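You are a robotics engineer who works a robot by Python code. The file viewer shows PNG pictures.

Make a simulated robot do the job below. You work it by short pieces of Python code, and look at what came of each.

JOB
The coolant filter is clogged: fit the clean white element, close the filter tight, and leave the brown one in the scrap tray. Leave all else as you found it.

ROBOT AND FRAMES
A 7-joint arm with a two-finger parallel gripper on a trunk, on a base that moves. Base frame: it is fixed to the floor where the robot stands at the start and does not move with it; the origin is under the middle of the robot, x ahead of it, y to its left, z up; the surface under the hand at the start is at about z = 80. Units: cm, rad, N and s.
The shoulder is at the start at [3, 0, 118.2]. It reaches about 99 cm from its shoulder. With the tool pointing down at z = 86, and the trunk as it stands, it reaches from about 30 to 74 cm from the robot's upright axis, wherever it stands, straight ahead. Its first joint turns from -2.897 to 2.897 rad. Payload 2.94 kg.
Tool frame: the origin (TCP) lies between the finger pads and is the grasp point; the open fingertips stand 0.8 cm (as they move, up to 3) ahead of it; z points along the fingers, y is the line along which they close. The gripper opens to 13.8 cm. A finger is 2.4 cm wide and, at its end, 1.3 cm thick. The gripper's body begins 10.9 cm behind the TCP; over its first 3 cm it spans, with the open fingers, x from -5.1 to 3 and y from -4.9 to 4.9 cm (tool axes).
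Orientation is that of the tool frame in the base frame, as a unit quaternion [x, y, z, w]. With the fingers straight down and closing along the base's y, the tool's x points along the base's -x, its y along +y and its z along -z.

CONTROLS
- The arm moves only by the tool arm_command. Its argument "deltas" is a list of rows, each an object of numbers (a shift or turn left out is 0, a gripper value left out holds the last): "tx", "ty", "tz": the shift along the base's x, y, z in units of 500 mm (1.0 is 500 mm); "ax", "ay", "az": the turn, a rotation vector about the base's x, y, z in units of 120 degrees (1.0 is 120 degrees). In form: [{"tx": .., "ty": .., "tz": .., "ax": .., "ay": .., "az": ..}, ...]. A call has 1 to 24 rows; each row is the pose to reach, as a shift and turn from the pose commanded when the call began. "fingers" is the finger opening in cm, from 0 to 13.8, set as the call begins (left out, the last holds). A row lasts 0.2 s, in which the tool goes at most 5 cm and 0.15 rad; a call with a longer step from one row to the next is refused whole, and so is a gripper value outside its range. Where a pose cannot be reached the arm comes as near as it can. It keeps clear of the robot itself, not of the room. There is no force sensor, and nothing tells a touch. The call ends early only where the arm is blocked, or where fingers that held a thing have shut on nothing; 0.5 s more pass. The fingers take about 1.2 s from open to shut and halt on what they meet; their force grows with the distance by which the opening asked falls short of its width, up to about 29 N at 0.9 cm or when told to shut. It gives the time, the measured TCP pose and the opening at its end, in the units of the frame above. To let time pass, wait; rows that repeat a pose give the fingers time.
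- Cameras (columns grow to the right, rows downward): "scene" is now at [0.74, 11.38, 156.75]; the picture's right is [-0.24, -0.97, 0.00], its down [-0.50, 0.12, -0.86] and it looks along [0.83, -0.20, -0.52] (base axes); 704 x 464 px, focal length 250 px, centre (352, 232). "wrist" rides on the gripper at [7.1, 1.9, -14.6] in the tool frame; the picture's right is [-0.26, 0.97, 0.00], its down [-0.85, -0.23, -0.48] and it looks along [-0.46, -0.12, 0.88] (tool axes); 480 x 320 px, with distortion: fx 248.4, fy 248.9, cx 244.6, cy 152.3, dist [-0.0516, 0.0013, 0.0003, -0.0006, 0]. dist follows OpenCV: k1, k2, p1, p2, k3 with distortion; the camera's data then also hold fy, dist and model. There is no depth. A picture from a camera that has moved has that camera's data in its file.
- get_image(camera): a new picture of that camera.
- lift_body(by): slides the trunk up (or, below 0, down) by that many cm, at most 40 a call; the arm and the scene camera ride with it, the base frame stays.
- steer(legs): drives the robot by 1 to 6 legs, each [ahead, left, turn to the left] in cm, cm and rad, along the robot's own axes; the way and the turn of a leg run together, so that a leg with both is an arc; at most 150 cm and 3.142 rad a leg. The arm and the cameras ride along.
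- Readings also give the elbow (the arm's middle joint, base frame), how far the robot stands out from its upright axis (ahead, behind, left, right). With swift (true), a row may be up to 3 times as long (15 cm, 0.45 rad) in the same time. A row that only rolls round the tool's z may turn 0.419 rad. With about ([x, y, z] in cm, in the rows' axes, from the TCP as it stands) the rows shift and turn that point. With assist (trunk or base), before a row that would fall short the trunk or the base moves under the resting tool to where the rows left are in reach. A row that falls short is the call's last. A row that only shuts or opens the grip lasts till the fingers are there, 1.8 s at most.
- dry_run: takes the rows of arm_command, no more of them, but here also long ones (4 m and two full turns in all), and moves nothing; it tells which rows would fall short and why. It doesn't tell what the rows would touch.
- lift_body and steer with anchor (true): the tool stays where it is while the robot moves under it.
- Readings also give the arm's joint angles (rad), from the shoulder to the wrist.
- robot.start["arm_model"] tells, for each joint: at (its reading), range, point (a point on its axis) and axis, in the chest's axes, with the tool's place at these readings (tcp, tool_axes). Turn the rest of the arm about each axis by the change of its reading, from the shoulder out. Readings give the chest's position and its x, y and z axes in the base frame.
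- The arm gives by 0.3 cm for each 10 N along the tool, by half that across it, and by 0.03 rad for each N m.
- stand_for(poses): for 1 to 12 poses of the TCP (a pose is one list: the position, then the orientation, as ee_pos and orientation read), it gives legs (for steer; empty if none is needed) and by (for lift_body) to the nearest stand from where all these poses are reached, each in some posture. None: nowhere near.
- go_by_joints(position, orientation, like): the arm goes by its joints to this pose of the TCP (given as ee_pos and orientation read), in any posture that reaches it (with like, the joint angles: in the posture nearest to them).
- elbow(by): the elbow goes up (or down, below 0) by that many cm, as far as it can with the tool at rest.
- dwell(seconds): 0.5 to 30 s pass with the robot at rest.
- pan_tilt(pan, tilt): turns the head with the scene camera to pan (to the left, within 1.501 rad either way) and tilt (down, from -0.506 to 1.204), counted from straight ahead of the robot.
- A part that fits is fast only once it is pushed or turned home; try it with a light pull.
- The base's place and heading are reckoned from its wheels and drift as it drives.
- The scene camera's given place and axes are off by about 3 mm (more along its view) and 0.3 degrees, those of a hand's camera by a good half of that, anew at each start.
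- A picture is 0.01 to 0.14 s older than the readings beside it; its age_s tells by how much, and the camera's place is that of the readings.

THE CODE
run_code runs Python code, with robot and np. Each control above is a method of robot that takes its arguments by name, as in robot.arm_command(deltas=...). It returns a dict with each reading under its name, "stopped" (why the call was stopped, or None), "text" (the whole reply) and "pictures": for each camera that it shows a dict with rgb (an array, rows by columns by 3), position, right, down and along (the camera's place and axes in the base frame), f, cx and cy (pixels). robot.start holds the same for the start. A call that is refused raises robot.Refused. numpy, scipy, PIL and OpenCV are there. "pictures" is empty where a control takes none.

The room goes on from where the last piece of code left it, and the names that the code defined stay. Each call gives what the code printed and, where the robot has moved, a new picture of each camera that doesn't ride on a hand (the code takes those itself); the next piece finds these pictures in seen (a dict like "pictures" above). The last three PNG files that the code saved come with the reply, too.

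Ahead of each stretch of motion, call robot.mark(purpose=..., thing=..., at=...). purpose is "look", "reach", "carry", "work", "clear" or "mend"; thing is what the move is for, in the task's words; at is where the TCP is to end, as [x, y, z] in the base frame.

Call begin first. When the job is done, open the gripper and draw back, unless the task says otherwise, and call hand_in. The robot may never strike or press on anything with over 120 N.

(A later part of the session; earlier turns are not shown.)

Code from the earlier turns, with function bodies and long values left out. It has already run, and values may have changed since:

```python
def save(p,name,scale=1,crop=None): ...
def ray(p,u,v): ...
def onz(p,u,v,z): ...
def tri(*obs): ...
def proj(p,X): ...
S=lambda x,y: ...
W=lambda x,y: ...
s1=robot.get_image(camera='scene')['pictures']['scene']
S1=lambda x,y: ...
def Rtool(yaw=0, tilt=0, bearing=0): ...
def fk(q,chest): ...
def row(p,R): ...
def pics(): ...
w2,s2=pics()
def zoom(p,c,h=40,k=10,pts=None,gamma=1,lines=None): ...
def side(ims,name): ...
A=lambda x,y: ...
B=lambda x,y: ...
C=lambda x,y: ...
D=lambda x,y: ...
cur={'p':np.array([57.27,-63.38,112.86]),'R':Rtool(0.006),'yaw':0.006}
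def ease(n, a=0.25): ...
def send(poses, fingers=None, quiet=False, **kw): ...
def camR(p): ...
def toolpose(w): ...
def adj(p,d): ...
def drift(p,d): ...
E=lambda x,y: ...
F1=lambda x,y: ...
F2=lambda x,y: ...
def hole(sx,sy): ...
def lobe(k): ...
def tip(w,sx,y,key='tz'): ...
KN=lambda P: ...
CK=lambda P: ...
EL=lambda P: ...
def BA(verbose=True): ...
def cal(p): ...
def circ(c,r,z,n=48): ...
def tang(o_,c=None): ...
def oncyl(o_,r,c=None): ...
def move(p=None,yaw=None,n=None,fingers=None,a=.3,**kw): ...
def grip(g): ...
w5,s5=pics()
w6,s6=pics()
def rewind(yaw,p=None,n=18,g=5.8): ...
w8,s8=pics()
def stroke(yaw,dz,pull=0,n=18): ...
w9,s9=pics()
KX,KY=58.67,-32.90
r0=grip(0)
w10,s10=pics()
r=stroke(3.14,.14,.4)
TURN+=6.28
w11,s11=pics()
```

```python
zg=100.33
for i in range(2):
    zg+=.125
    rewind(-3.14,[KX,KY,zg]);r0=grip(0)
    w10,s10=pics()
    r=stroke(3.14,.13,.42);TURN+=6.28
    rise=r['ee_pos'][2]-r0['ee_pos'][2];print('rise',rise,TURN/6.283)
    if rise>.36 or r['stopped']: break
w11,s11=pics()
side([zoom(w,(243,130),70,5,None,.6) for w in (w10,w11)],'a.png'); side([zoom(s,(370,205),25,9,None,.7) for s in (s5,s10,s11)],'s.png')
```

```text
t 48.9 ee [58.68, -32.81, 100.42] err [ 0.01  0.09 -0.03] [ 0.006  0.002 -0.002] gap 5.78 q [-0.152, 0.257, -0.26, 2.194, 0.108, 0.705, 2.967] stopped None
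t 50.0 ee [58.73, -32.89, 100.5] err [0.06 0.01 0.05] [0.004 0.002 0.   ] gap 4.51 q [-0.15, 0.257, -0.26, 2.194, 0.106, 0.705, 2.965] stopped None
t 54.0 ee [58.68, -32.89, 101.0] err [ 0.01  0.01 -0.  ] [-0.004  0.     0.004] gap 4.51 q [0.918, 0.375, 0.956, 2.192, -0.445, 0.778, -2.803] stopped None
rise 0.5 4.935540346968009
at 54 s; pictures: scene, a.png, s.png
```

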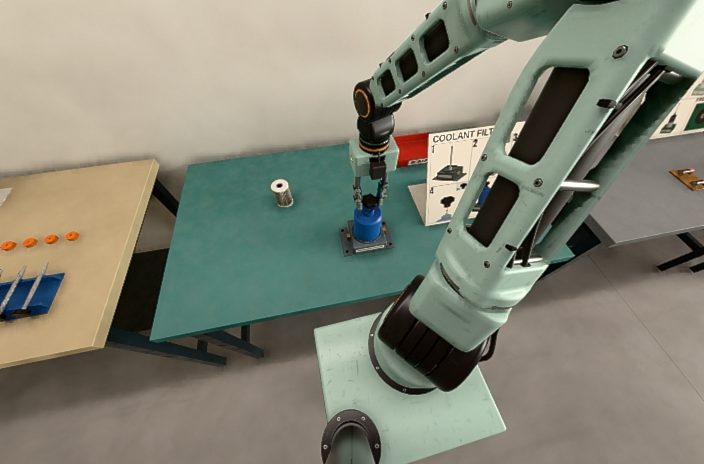

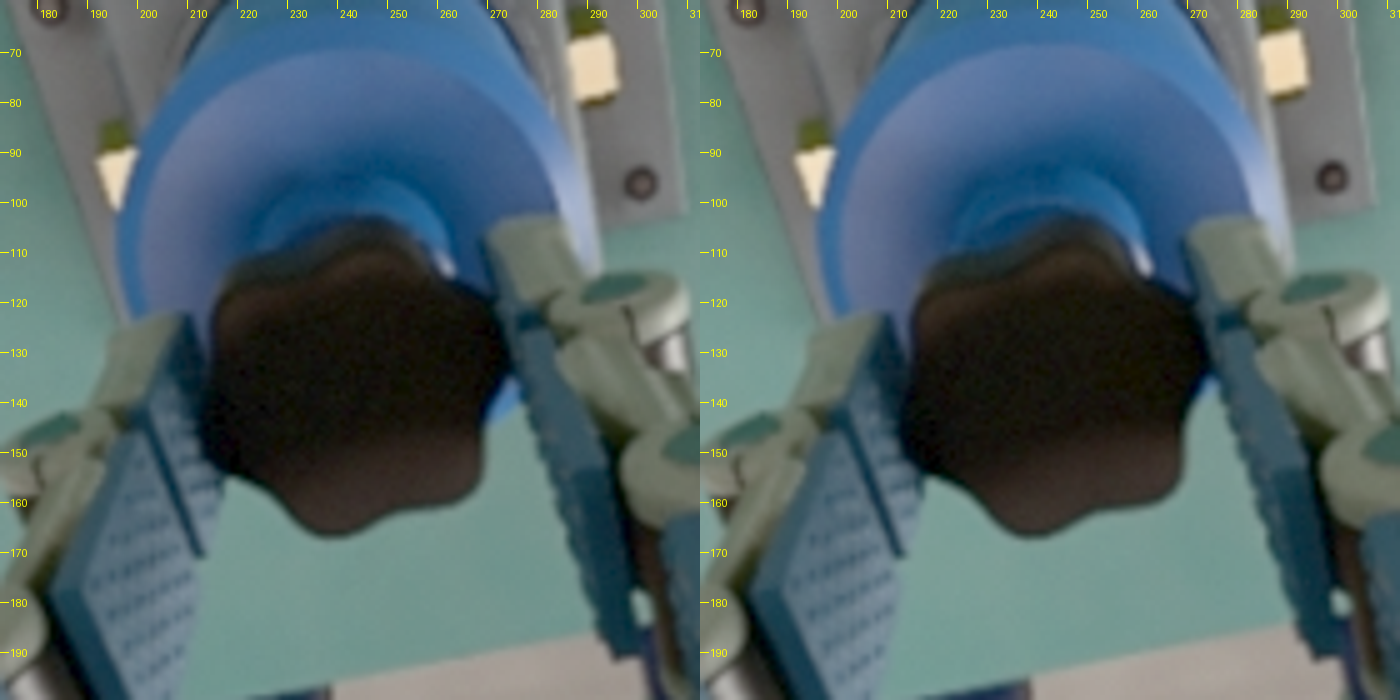

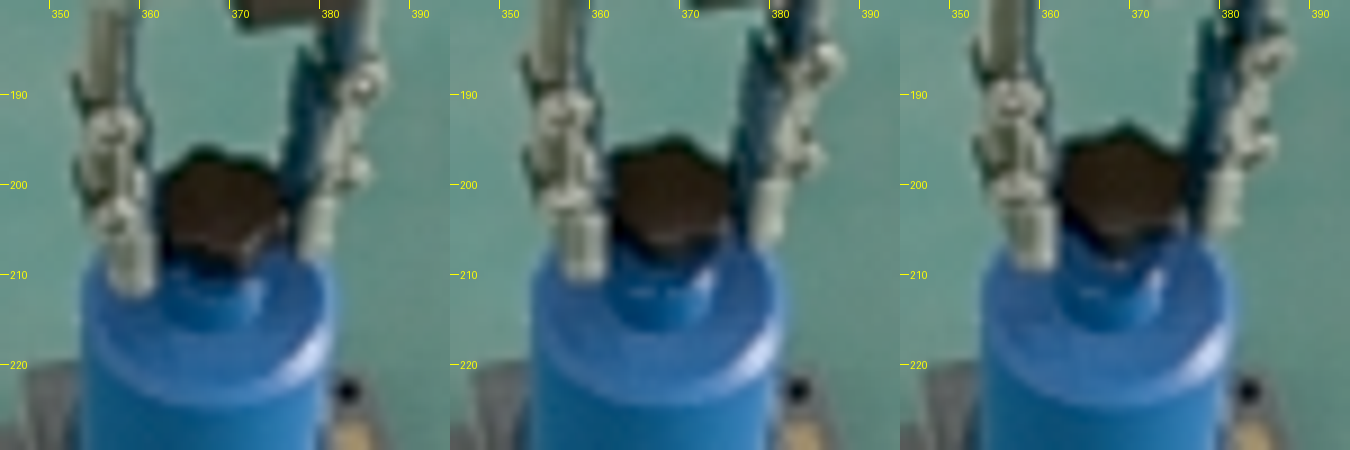

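```python
wK=w11
def curve(pts,radii):
    pts=[np.array(p,float) for p in pts];out=[pts[0]]
    for i in range(1,len(pts)-1):
        a,b,c=pts[i-1:i+2];rr=radii[i-1];r1,r2=(rr if isinstance(rr,tuple) else (rr,rr))
        p0=b+(a-b)/np.linalg.norm(a-b)*r1;p2=b+(c-b)/np.linalg.norm(c-b)*r2
        out+=[(1-t)**2*p0+2*t*(1-t)*b+t*t*p2 for t in np.linspace(0,1,20)]
    out.append(pts[-1]);out=np.array(out);L=np.r_[0,np.cumsum(np.linalg.norm(np.diff(out,axis=0),axis=1))]
    return (lambda s:np.array([np.interp(s,L,out[:,k]) for k in range(3)])),L[-1]
def timing(L,vmax=20,slow0=(0,5),slow1=(0,5),acc=35):
    s=np.linspace(0,L,600)
    v=np.minimum(vmax,np.minimum(np.sqrt(slow0[1]**2+2*acc*np.maximum(0,s-slow0[0])),np.sqrt(slow1[1]**2+2*acc*np.maximum(0,L-slow1[0]-s))))
    t=np.r_[0,np.cumsum(np.diff(s)/v[1:])];n=int(np.ceil(t[-1]/.2))
    return np.interp(np.arange(1,n+1)/n*t[-1],t,s)
cur['tilt']=0
def RT(yaw,tilt): return Rtool(yaw,tilt,yaw-np.pi)   # tilt about the closing axis, tips toward the camera side
def plan(pts,radii=(),yaw=None,tilt=None,turn=(0,0),start=None,**kw):
    st=start or cur
    f,L=curve([st['p']]+list(pts),radii);ss=timing(L,**kw)
    yaw=st['yaw'] if yaw is None else yaw;tilt=st['tilt'] if tilt is None else tilt
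    k=np.clip((ss-turn[0])/(L-turn[0]-turn[1]),0,1)
    return dict(poses=[(f(s),RT(st['yaw']+(yaw-st['yaw'])*u,st['tilt']+(tilt-st['tilt'])*u)) for s,u in zip(ss,k)],yaw=yaw,tilt=tilt,p=f(L))
def run(pl,fingers=None,first_grip=False):
    ps=([(cur['p'],cur['R'])] if first_grip else [])+pl['poses']
    assert len(ps)<=24,len(ps)
    r=send(ps,fingers);cur['yaw']=pl['yaw'];cur['tilt']=pl['tilt'];return r
def dry(pl): print(len(pl['poses']),robot.dry_run(deltas=[row(*p) for p in pl['poses']])['text'])
KP=[56,-16]
pl=plan([[KX,KY,105],[*KP,105],[*KP,83.8]],[(2,3),7],slow0=(2,5),slow1=(.8,2.5));dry(pl)
robot.mark(purpose='carry',thing='filter knob',at=[*KP,83.8])
r=run(pl)
w12,s12=pics()
side([zoom(w,(243,130),70,5,None,.6) for w in (w11,w12)],'a.png'); zoom(s12,(345,220),55,8,None,.7).save('s.png')
```

```text
15 every row is in reach
t 57.3 ee [56.02, -16.03, 83.71] err [ 0.02 -0.03 -0.09] [-0.004  0.    -0.002] gap 4.51 q [0.058, 0.757, 0.494, 2.208, -0.97, 0.408, -1.887] stopped None
at 57 s; pictures: scene, a.png, s.png
```

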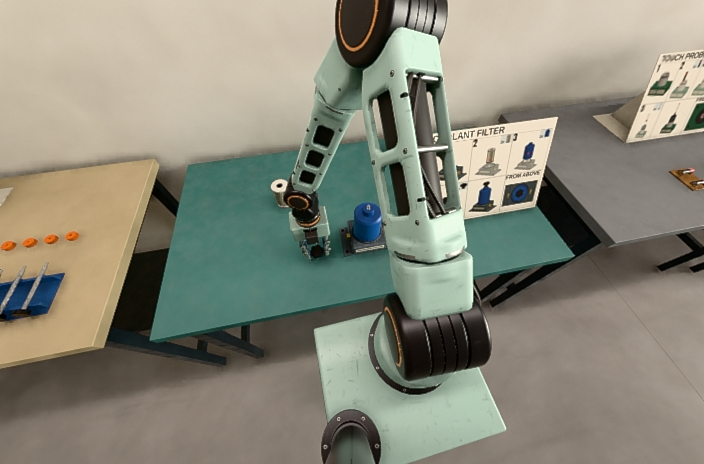

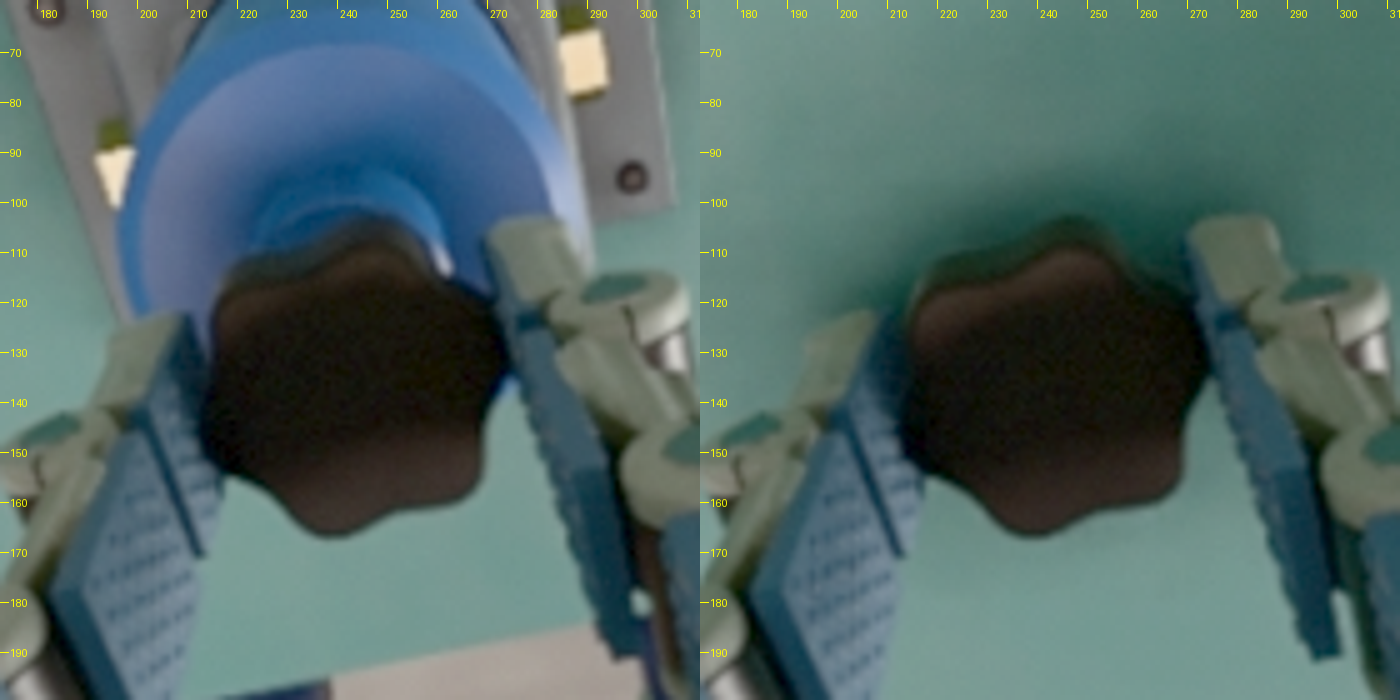

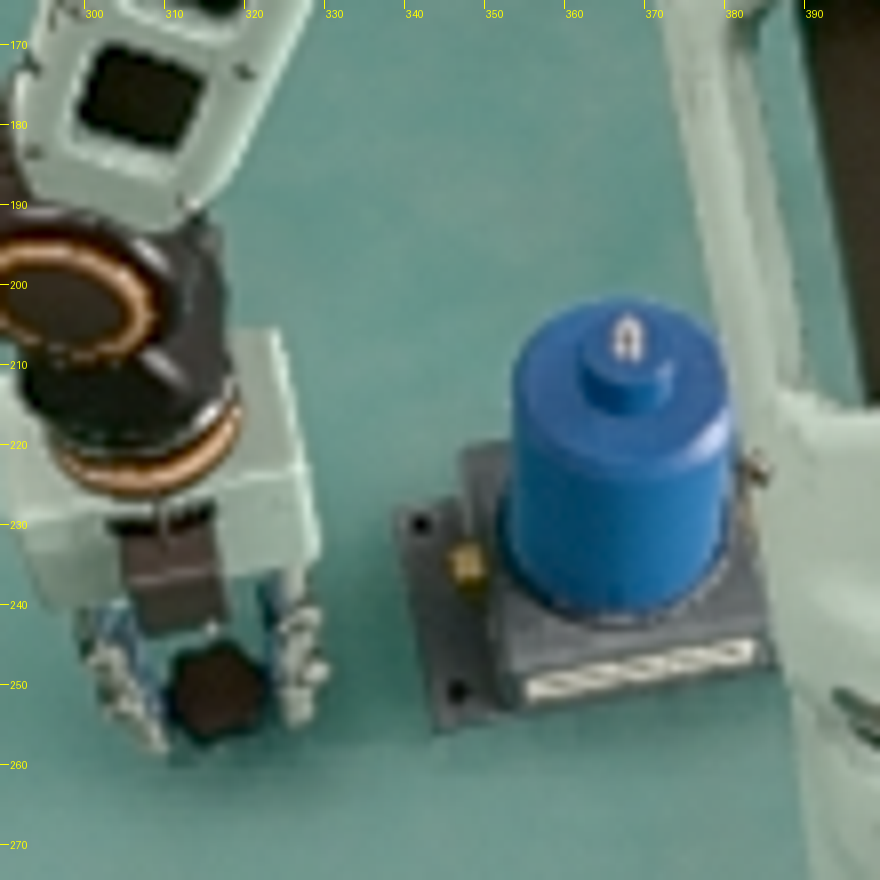

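```python
r=move([*KP,83.35],n=2)
w13,s13=pics()
side([zoom(w,(243,130),70,5,None,.6) for w in (w12,w13)],'a.png')
```

```text
t 57.9 ee [56.13, -16.07, 83.39] err [ 0.13 -0.07  0.04] [-0.002  0.    -0.002] gap 4.51 q [0.052, 0.764, 0.485, 2.204, -0.977, 0.403, -1.881] stopped None
at 58 s; pictures: scene, a.png
```

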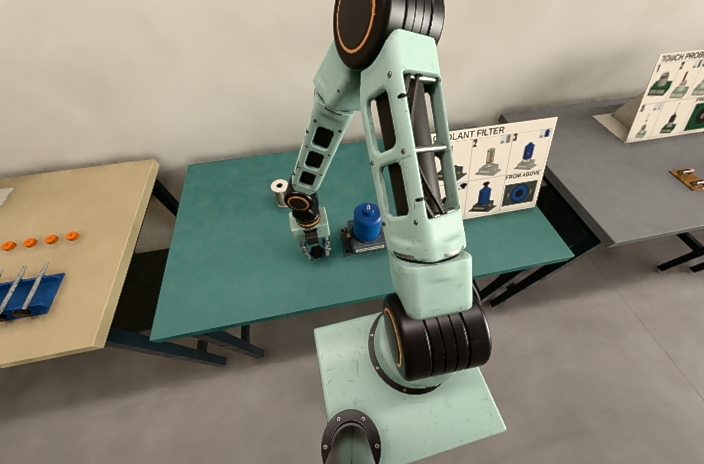

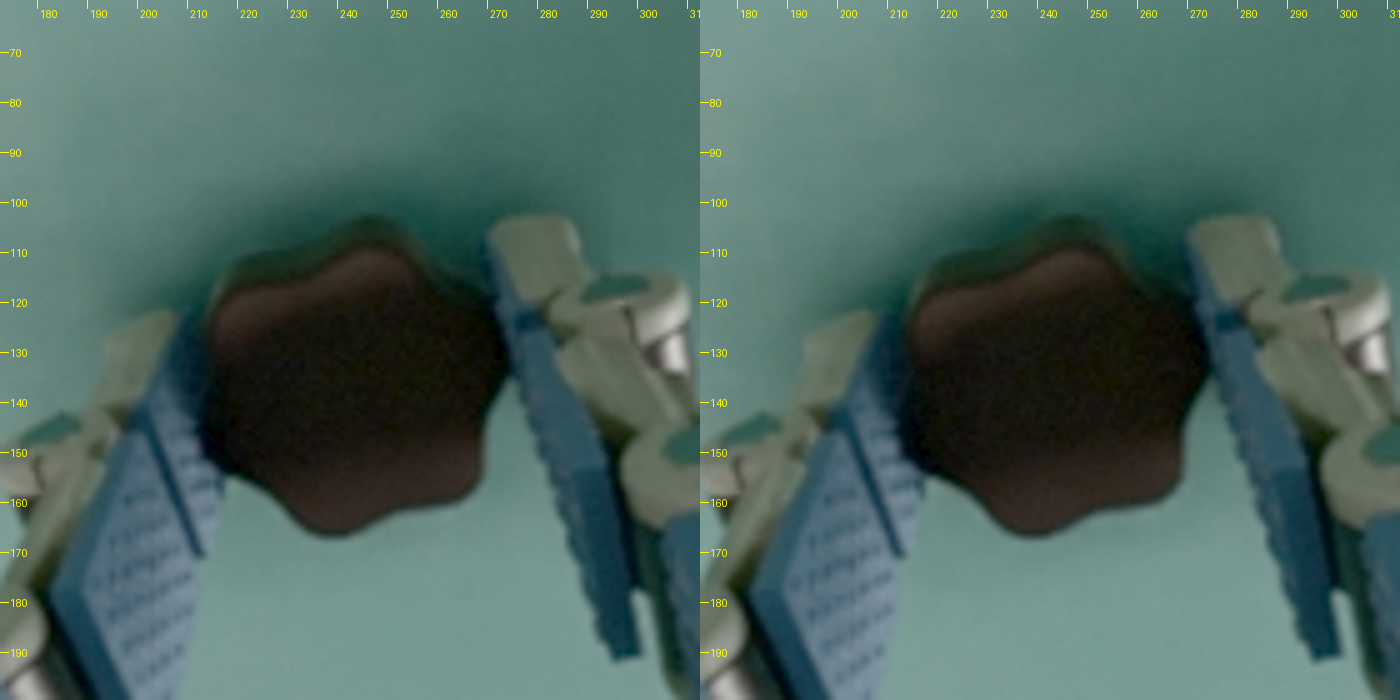

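```python
r=move([*KP,83.1],n=1)
if r['ee_pos'][2]>83.22:
    ZK=r['ee_pos'][2]
    robot.mark(purpose='clear',thing='filter knob',at=[*KP,83.1])
    r=grip(5.8)
w14,s14=pics()
side([zoom(w,(243,130),70,5,None,.6) for w in (w13,w14)],'a.png')
```

```text
t 58.3 ee [56.13, -16.07, 83.39] err [ 0.13 -0.07  0.29] [-0.002  0.    -0.002] gap 4.51 q [0.052, 0.766, 0.485, 2.204, -0.977, 0.403, -1.881] stopped None
t 59.0 ee [56.06, -15.98, 82.94] err [ 0.06  0.02 -0.16] [-0.002  0.    -0.002] gap 5.77 q [0.044, 0.771, 0.473, 2.204, -0.988, 0.393, -1.871] stopped None
at 59 s; pictures: scene, a.png
```

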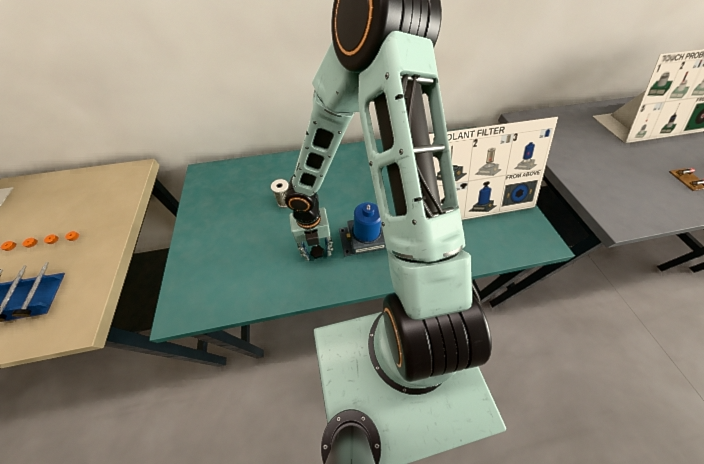

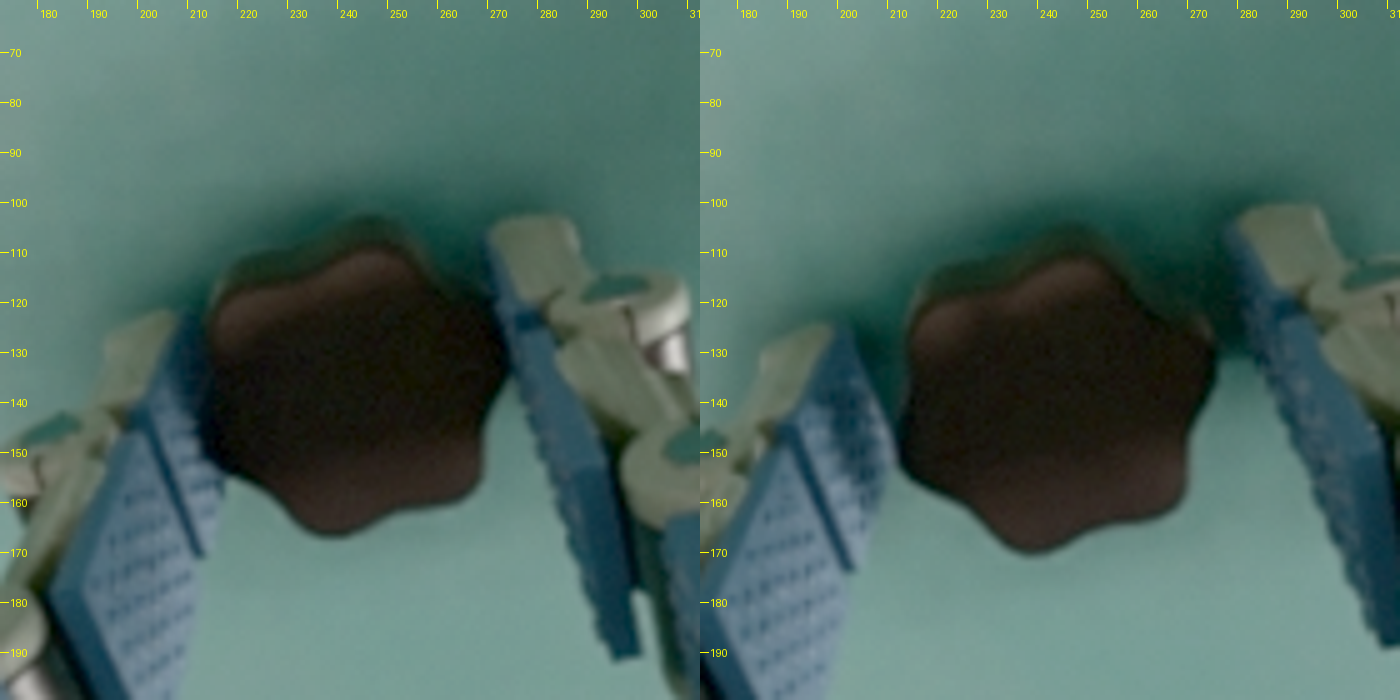

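```python
pl=plan([[*KP,103.5],[KX,KY,103.5],[KX,KY,93.3]],[(10,6),(3.5,5.5)],vmax=22,slow1=(1,6));dry(pl)
robot.mark(purpose='reach',thing='filter bowl',at=[KX,KY,93.3])
r=run(pl,10.6)
w15,s15=pics()
r=grip(0);rB=r
w16,s16=pics()
side([zoom(w,(243,140),100,3,None,.7) for w in (w15,w16)],'a.png'); zoom(s16,(360,215),50,8,None,.7).save('s.png')
```

```text
13 every row is in reach
t 62.0 ee [58.72, -33.11, 93.26] err [ 0.05 -0.21 -0.04] [-0.002  0.    -0.002] gap 10.63 q [0.745, 0.55, 0.763, 2.232, -0.689, 0.607, -2.597] stopped None
t 63.1 ee [58.75, -33.06, 93.28] err [ 0.08 -0.16 -0.02] [-0.    -0.    -0.002] gap 8.38 q [0.745, 0.55, 0.764, 2.232, -0.689, 0.606, -2.597] stopped None
at 63 s; pictures: scene, a.png, s.png
```

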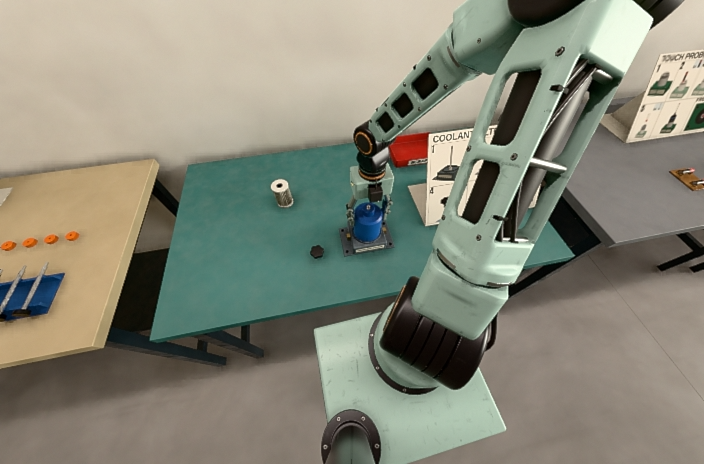

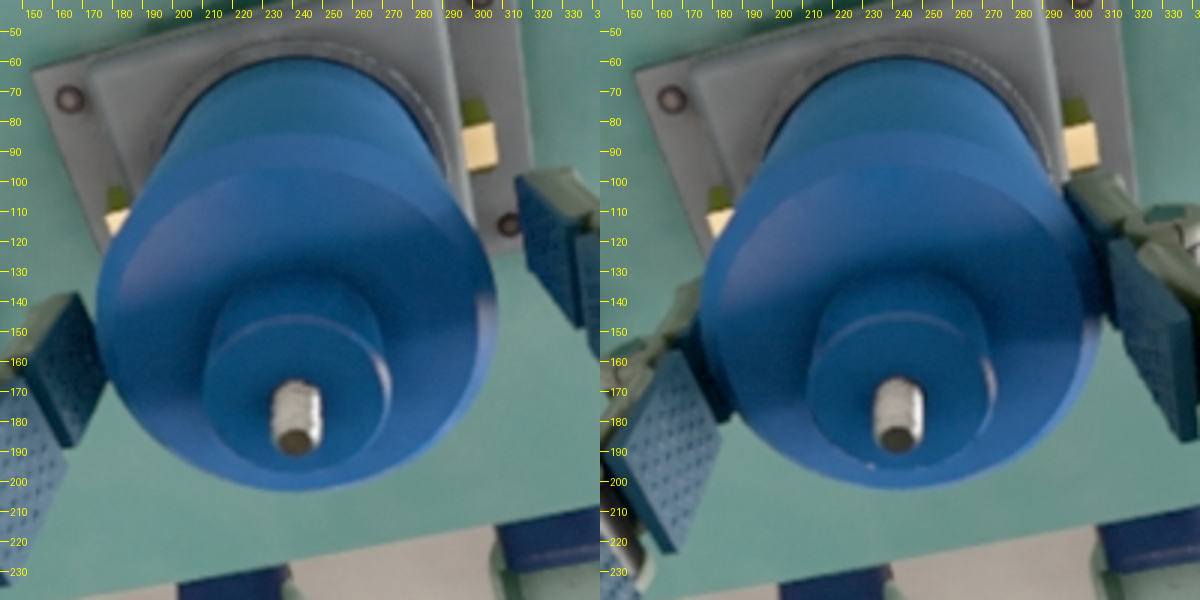

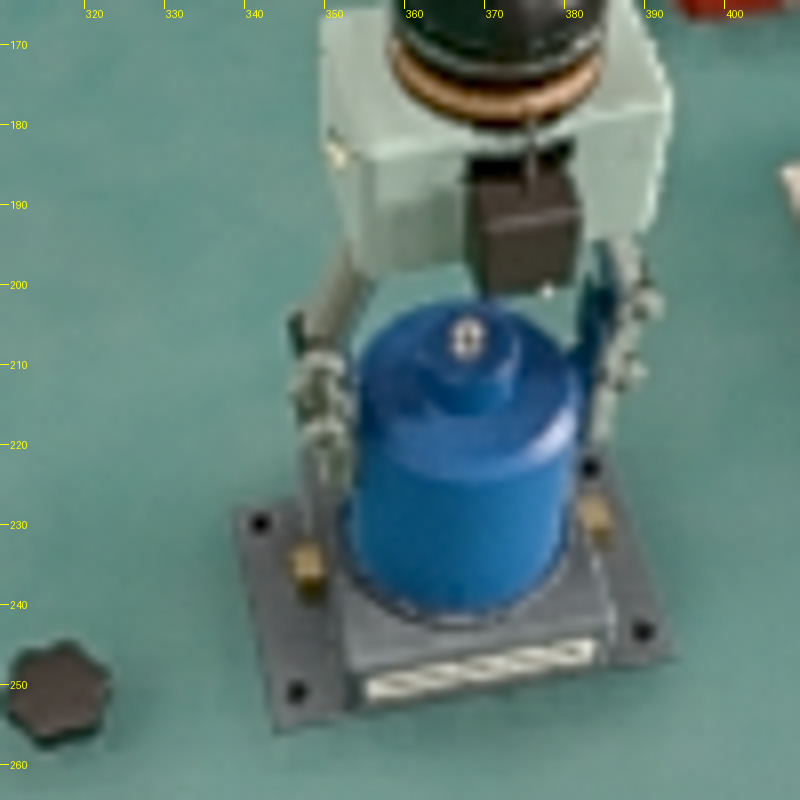

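```python
print('rim',oncyl((w16,241,58.3),4.2),'stud',tang((w16,241.3,185.5)),oncyl((w16,241.3,181.5),.25))
BP=[67,-17]
pl=plan([[KX,KY-.03,112.5],[*BP,112.5],[*BP,90.6]],[(3,4),(6,7)],slow0=(2,4),slow1=(.5,4),vmax=18,acc=25);dry(pl)
robot.mark(purpose='carry',thing='filter bowl',at=[*BP,89.5])
r=run(pl)
w17,s17=pics()
side([zoom(w,(243,140),100,3,None,.7) for w in (w16,w17)],'a.png'); zoom(s17,(345,215),50,9,None,.7).save('s.png'); save(w17,'w.png',3)
```

```text
rim [ 62.73 -33.94  83.42] stud (0.02, 97.62) [ 58.88 -33.02  97.63]
20 every row is in reach
t 67.5 ee [67.02, -17.02, 90.47] err [ 0.02 -0.02 -0.13] [-0. -0. -0.] gap 8.38 q [0.34, 0.843, 0.803, 1.883, -0.848, 0.798, -2.199] stopped None
at 68 s; pictures: scene, a.png, s.png, w.png
```

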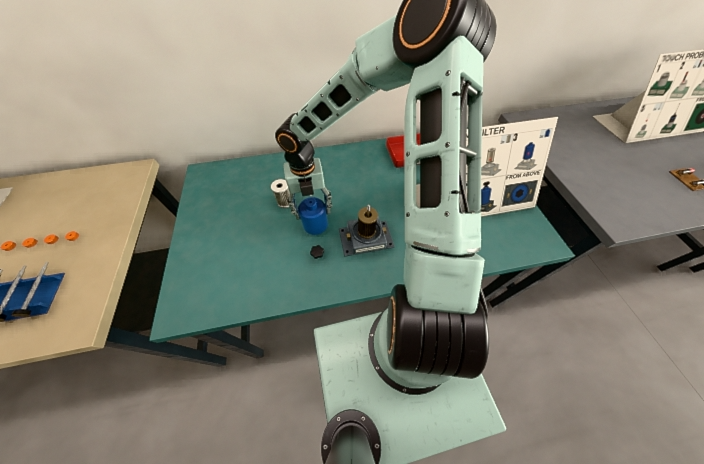

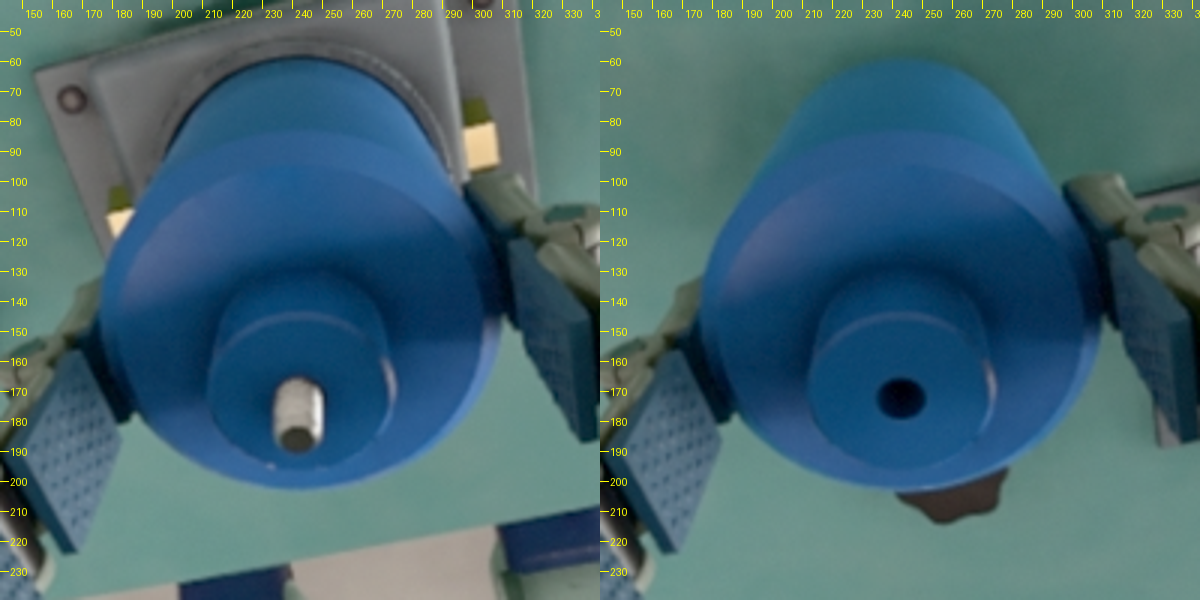

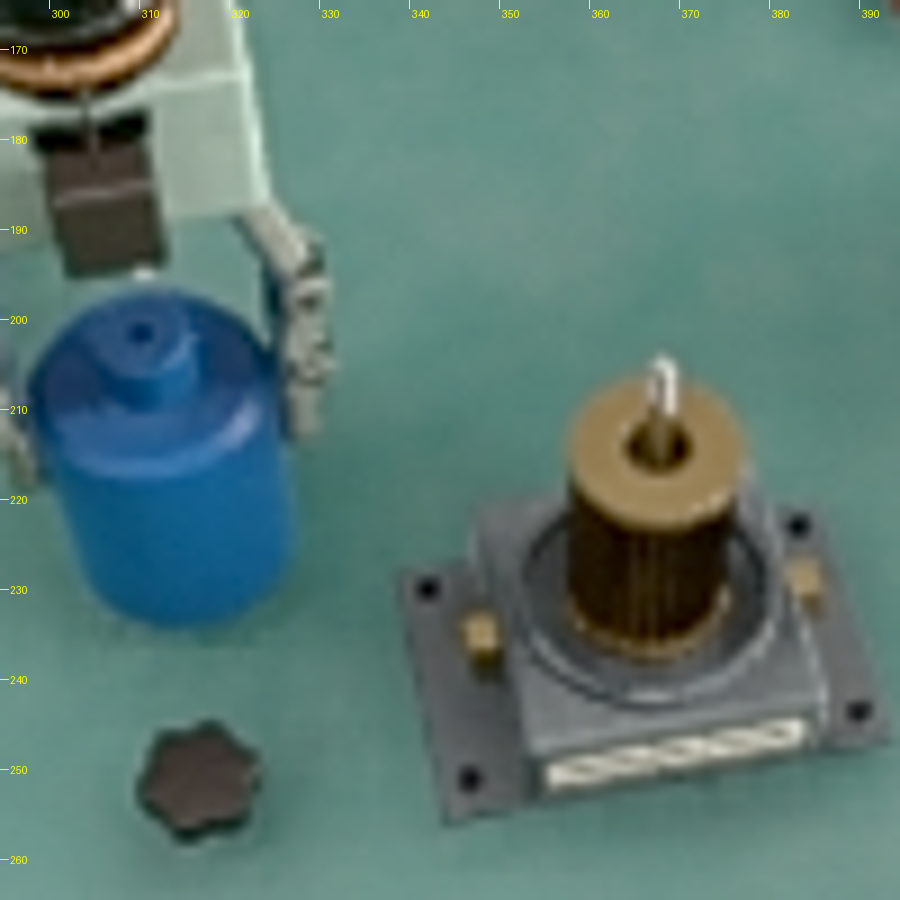

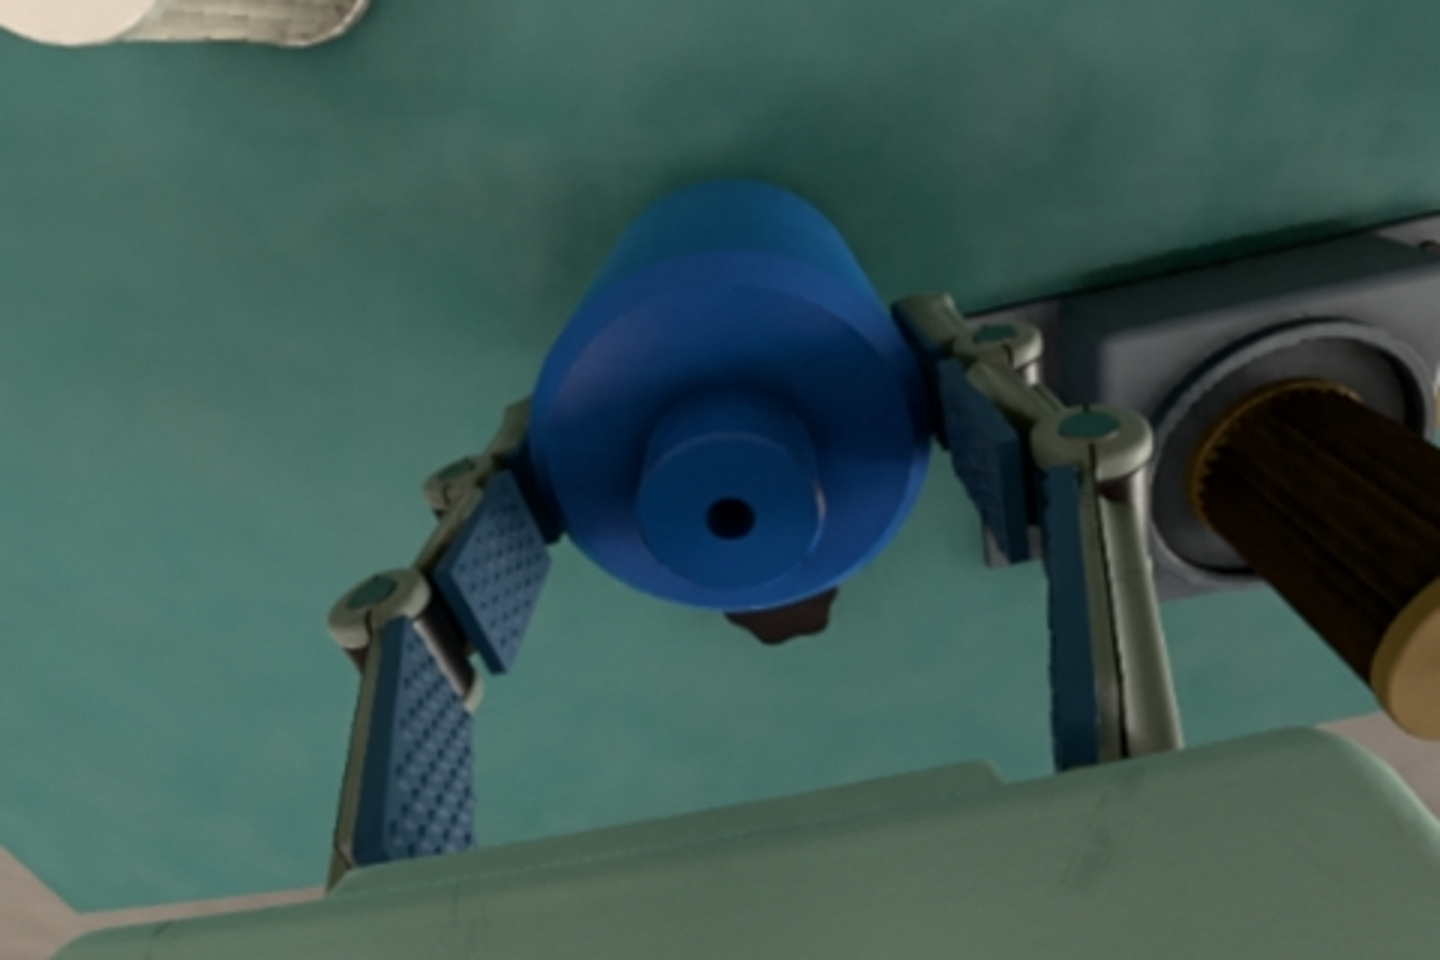

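```python
G=lambda x,y:(s17,295+x/9-.5,165+y/9-.5)
print('rim',oncyl(G(190,627),4.2,np.array([66.95,-17.0])),'knob top',tang(G(199,780),np.array([56.08,-16.05])))
print('brown top',tang(G(659,448)),'r',tang(G(570,450)),tang(G(748,450)),'bottom',oncyl(G(648,659),2.9),'stud',tang(G(664,364)))
r=move([*BP,89.7],n=3)
if r['ee_pos'][2]<89.72: r=move([*BP,89.35],n=2)
```

```text
rim [ 62.76 -16.71  82.07] knob top (0.01, 82.55)
brown top (0.03, 93.59) r (2.87, 93.33) (2.9, 94.14) bottom [ 55.83 -32.26  85.05] stud (0.04, 97.95)
t 68.4 ee [67.03, -17.17, 89.65] err [ 0.03 -0.17 -0.05] [-0.    -0.    -0.002] gap 8.38 q [0.33, 0.855, 0.789, 1.881, -0.86, 0.784, -2.19] stopped None
t 69.2 ee [67.01, -17.0, 89.18] err [ 0.01  0.   -0.17] [-0. -0. -0.] gap 8.38 q [0.325, 0.86, 0.782, 1.883, -0.867, 0.777, -2.183] stopped None
at 69 s; pictures: scene
```

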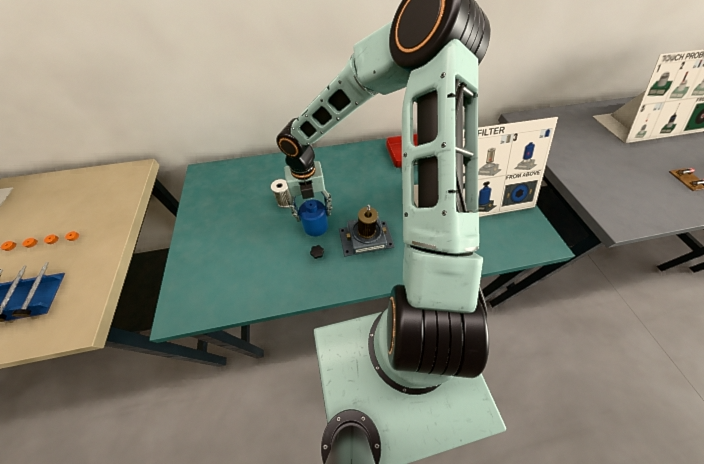

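```python
r=move([*BP,88.5],n=2)
if r['ee_pos'][2]>88.55:
    rBT=r
    robot.mark(purpose='clear',thing='filter bowl',at=[*BP,88.5])
    r=grip(10)
w18,s18=pics()
side([zoom(w,(243,140),100,3,None,.7) for w in (w17,w18)],'a.png')
side([zoom(s6,(410,150),30,11,None,.8),zoom(s1,(458,115),30,11,None,.8)],'b.png')
```

```text
t 70.0 ee [66.96, -17.09, 88.62] err [-0.04 -0.09  0.12] [-0. -0. -0.] gap 8.38 q [0.318, 0.873, 0.771, 1.88, -0.878, 0.768, -2.178] stopped None
t 70.8 ee [66.88, -16.92, 88.36] err [-0.12  0.08 -0.14] [-0.002  0.    -0.   ] gap 10.06 q [0.314, 0.876, 0.766, 1.881, -0.881, 0.763, -2.173] stopped None
at 71 s; pictures: scene, a.png, b.png
```

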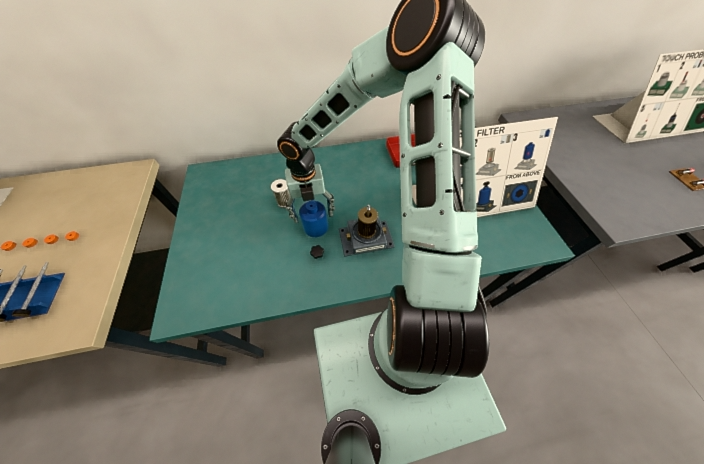

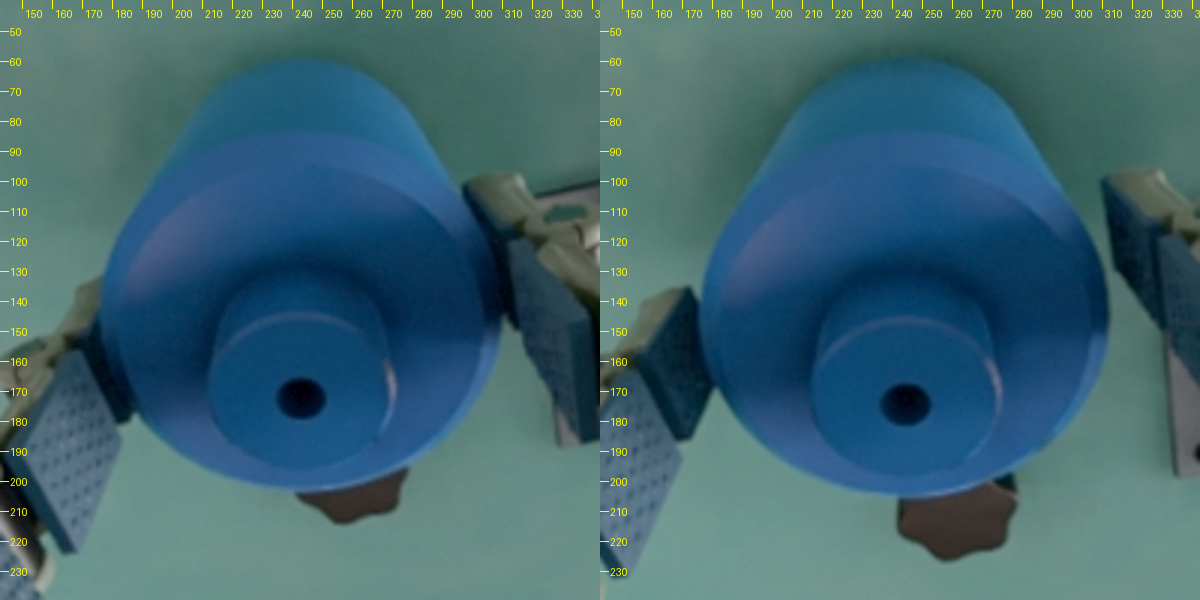

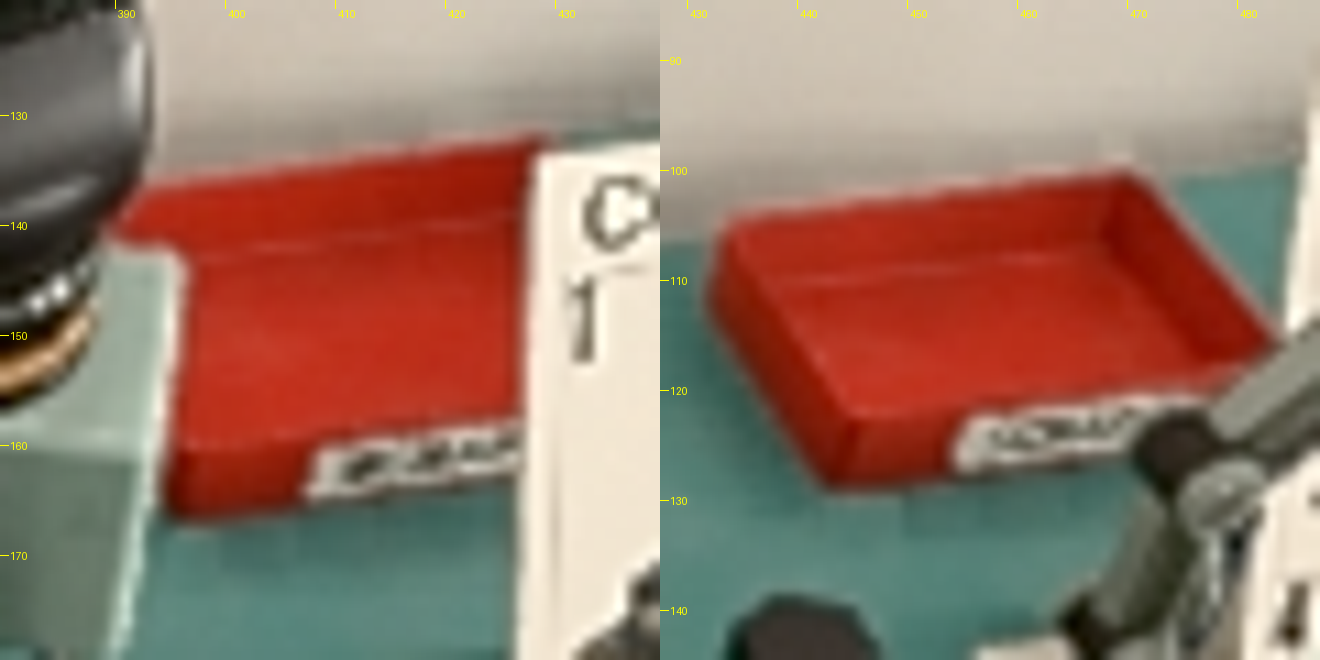

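```python
ZT=80.1
H1=lambda x,y:(cal(s6),380+x/11-.5,120+y/11-.5)
H2=lambda x,y:(cal(s1),428+(x-660)/11-.5,85+y/11-.5)
print('bottom NL',onz(*H1(170,522),ZT),onz(*H2(822,493),ZT),'FL',onz(*H2(703,298),ZT))
for z in (83.6,84.1): print(z,[onz(*H2(*xy),z).round(1) for xy in [(845,420),(718,218),(1135,168),(1290,360)]],onz(*H1(178,452),z).round(1))
print('card top',tri((cal(w2),)+D(382,284)[1:],H1(537,155),(cal(s1),)+S1(976,177)[1:]))
for t in (.35,.42):
  for yw in (2.4,2.6):
    P_=[([*BP,102],RT(3.14,0)),([KX,KY,103],RT(2.9,t)),([KX,KY,92.5],RT(2.9,t)),([KX,KY,109],RT(2.9,t)),([84,-38,105],RT(2.8,t)),([95.5,-60,98],RT(yw,t)),([95.5,-60,88],RT(yw,t))]
    print(t,yw,robot.dry_run(deltas=[row(*p) for p in P_])['text'])
```

```text
bottom NL [ 88.9130201  -53.53388952  80.1       ] [ 88.8411194  -53.55960794  80.1       ] FL [103.15755578 -54.3080851   80.1       ]
83.6 [array([ 88.8, -53.4,  83.6]), array([103.6, -54.2,  83.6]), array([102.8, -74. ,  83.6]), array([ 88.2, -73.3,  83.6])] [ 88.8 -53.3  83.6]
84.1 [array([ 88.1, -52.9,  84.1]), array([102.8, -53.7,  84.1]), array([102.1, -73.3,  84.1]), array([ 87.5, -72.7,  84.1])] [ 88.3 -53.   84.1]
card top (array([ 73.62, -54.71, 106.58]), [0.01, 0.09, 0.08])
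0.35 2.4 every row is in reach
0.35 2.6 every row is in reach
0.42 2.4 would fall short: row 3 (row 3: joint 4 at its end (1 is at the shoulder); short by 3.5 cm and 0.0 rad; another posture of the arm reaches the last pose; with assist the robot looks for a place from which the rows are in reach)
0.42 2.6 would fall short: row 3 (row 3: joint 4 at its end (1 is at the shoulder); short by 3.5 cm and 0.0 rad; another posture of the arm reaches the last pose; with assist the robot looks for a place from which the rows are in reach)
at 71 s; pictures: scene
```

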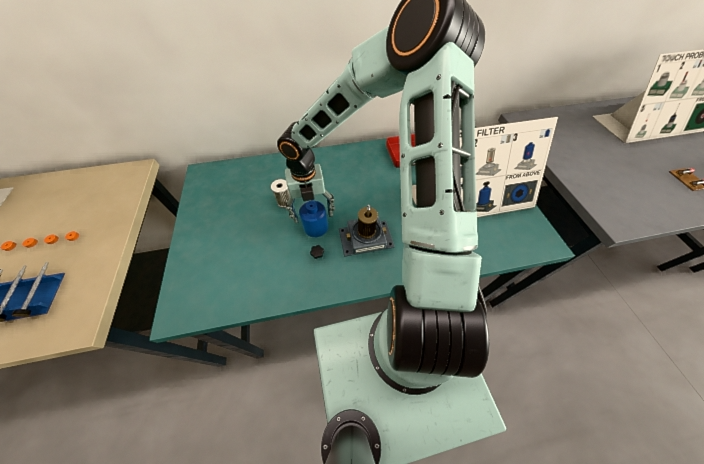

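```python
TB=.35;YB=2.85
pB=np.array([KX,KY-.02,91.6])-RT(YB,TB).as_matrix()[:,2]*1.0
pl=plan([[*BP,104],[pB[0],pB[1],104],pB],[(7,6),(5,6)],yaw=YB,tilt=TB,turn=(5,6),vmax=20,slow1=(1,6));dry(pl)
robot.mark(purpose='reach',thing='brown element',at=pB.round(2).tolist())
r=run(pl)
w19,s19=pics()
if not r['stopped'] and np.linalg.norm(np.array(r['ee_pos'])-pB)<.35:
    r=grip(0);rE=r
w20,s20=pics()
side([zoom(w,(243,140),110,3,None,.7) for w in (w19,w20)],'a.png'); zoom(s20,(360,215),50,8,None,.7).save('s.png')
```

```text
13 every row is in reach
t 73.9 ee [58.41, -32.83, 92.6] err [ 0.07 -0.01  0.06] [0.    0.    0.002] gap 10.06 q [0.532, 0.394, 0.559, 2.529, -1.815, 0.302, -1.114] stopped None
t 75.2 ee [58.43, -32.82, 92.61] err [0.09 0.   0.07] [0.    0.    0.002] gap 5.6 q [0.532, 0.394, 0.56, 2.529, -1.815, 0.302, -1.114] stopped None
at 75 s; pictures: scene, a.png, s.png
```

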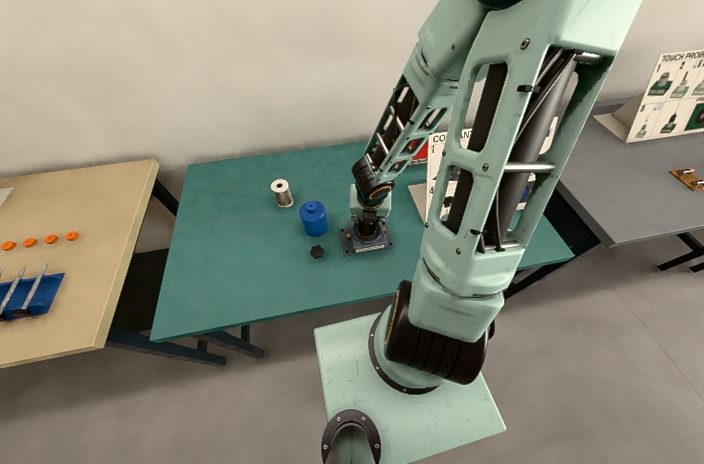

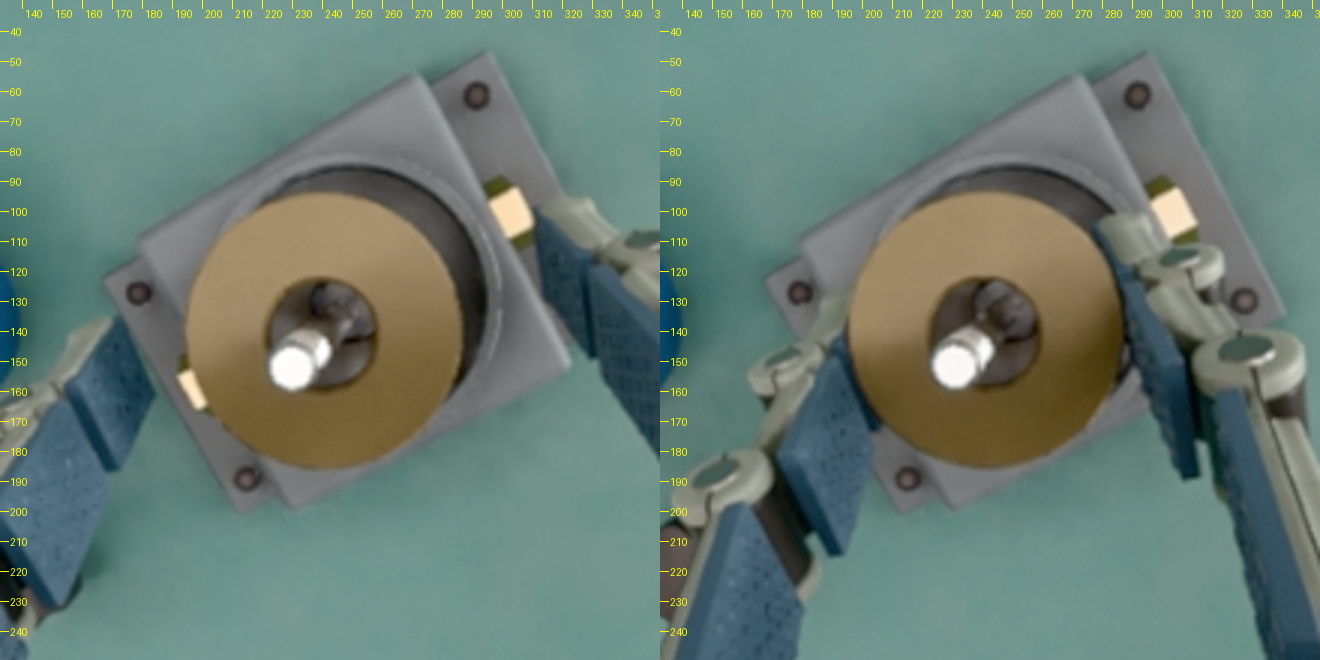

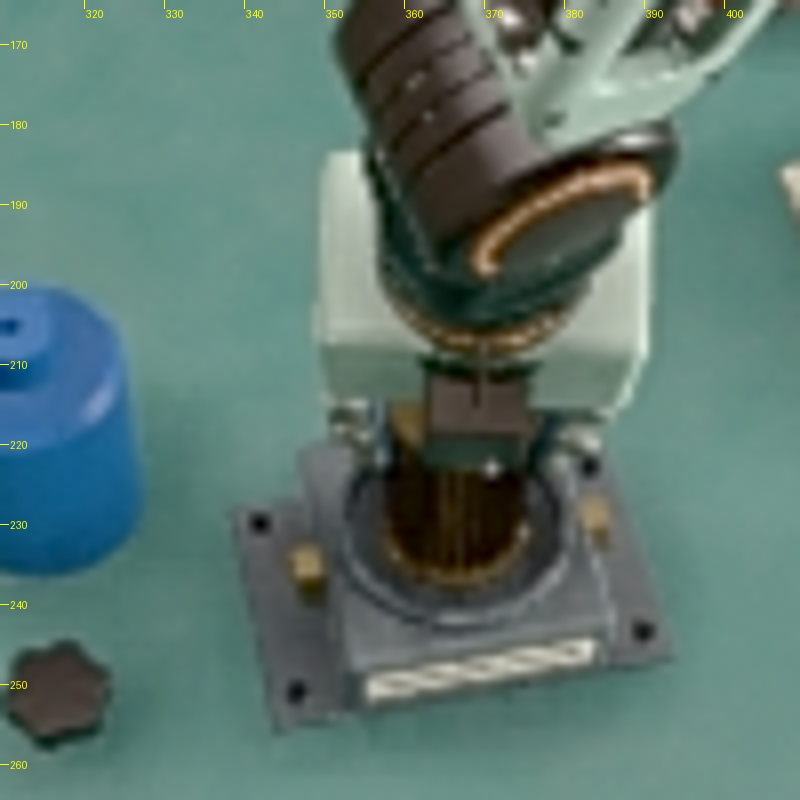

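```python
TP=[94.8,-59.9]
pl=plan([[pB[0],pB[1],111],[87,-39,107],[*TP,100],[*TP,93]],[(3,4),9,(5,4)],yaw=2.5,turn=(25,5),slow0=(2,4),slow1=(0,5),vmax=22,acc=30);dry(pl)
robot.mark(purpose='carry',thing='brown element to scrap tray',at=[*TP,88.2])
r=run(pl);print(r['elbow'],fk(r['joint angles'],np.array(r['chest position'])).round(1))
w21,s21=pics()
save(w21,'w.png',2); zoom(s21,(420,135),70,6,None,.8).save('s.png')
```

```text
22 every row is in reach
t 81.0 ee [94.88, -60.06, 92.72] err [ 0.08 -0.16 -0.28] [-0.002  0.004  0.007] gap 5.6 q [0.571, 1.386, 0.862, 0.56, -1.049, 1.084, -2.583] stopped None
[53.27, -47.14, 122.77] [[ 21.6 -30.1 104.3]
 [ 21.6 -30.1 118.3]
 [ 30.6 -35.8 120.3]
 [ 53.2 -47.3 122.8]
 [ 64.1 -51.5 122.9]
 [ 87.2 -55.  118.5]
 [ 89.1 -56.4 111.9]
 [ 94.6 -60.6  92.9]]
at 81 s; pictures: scene, w.png, s.png
```

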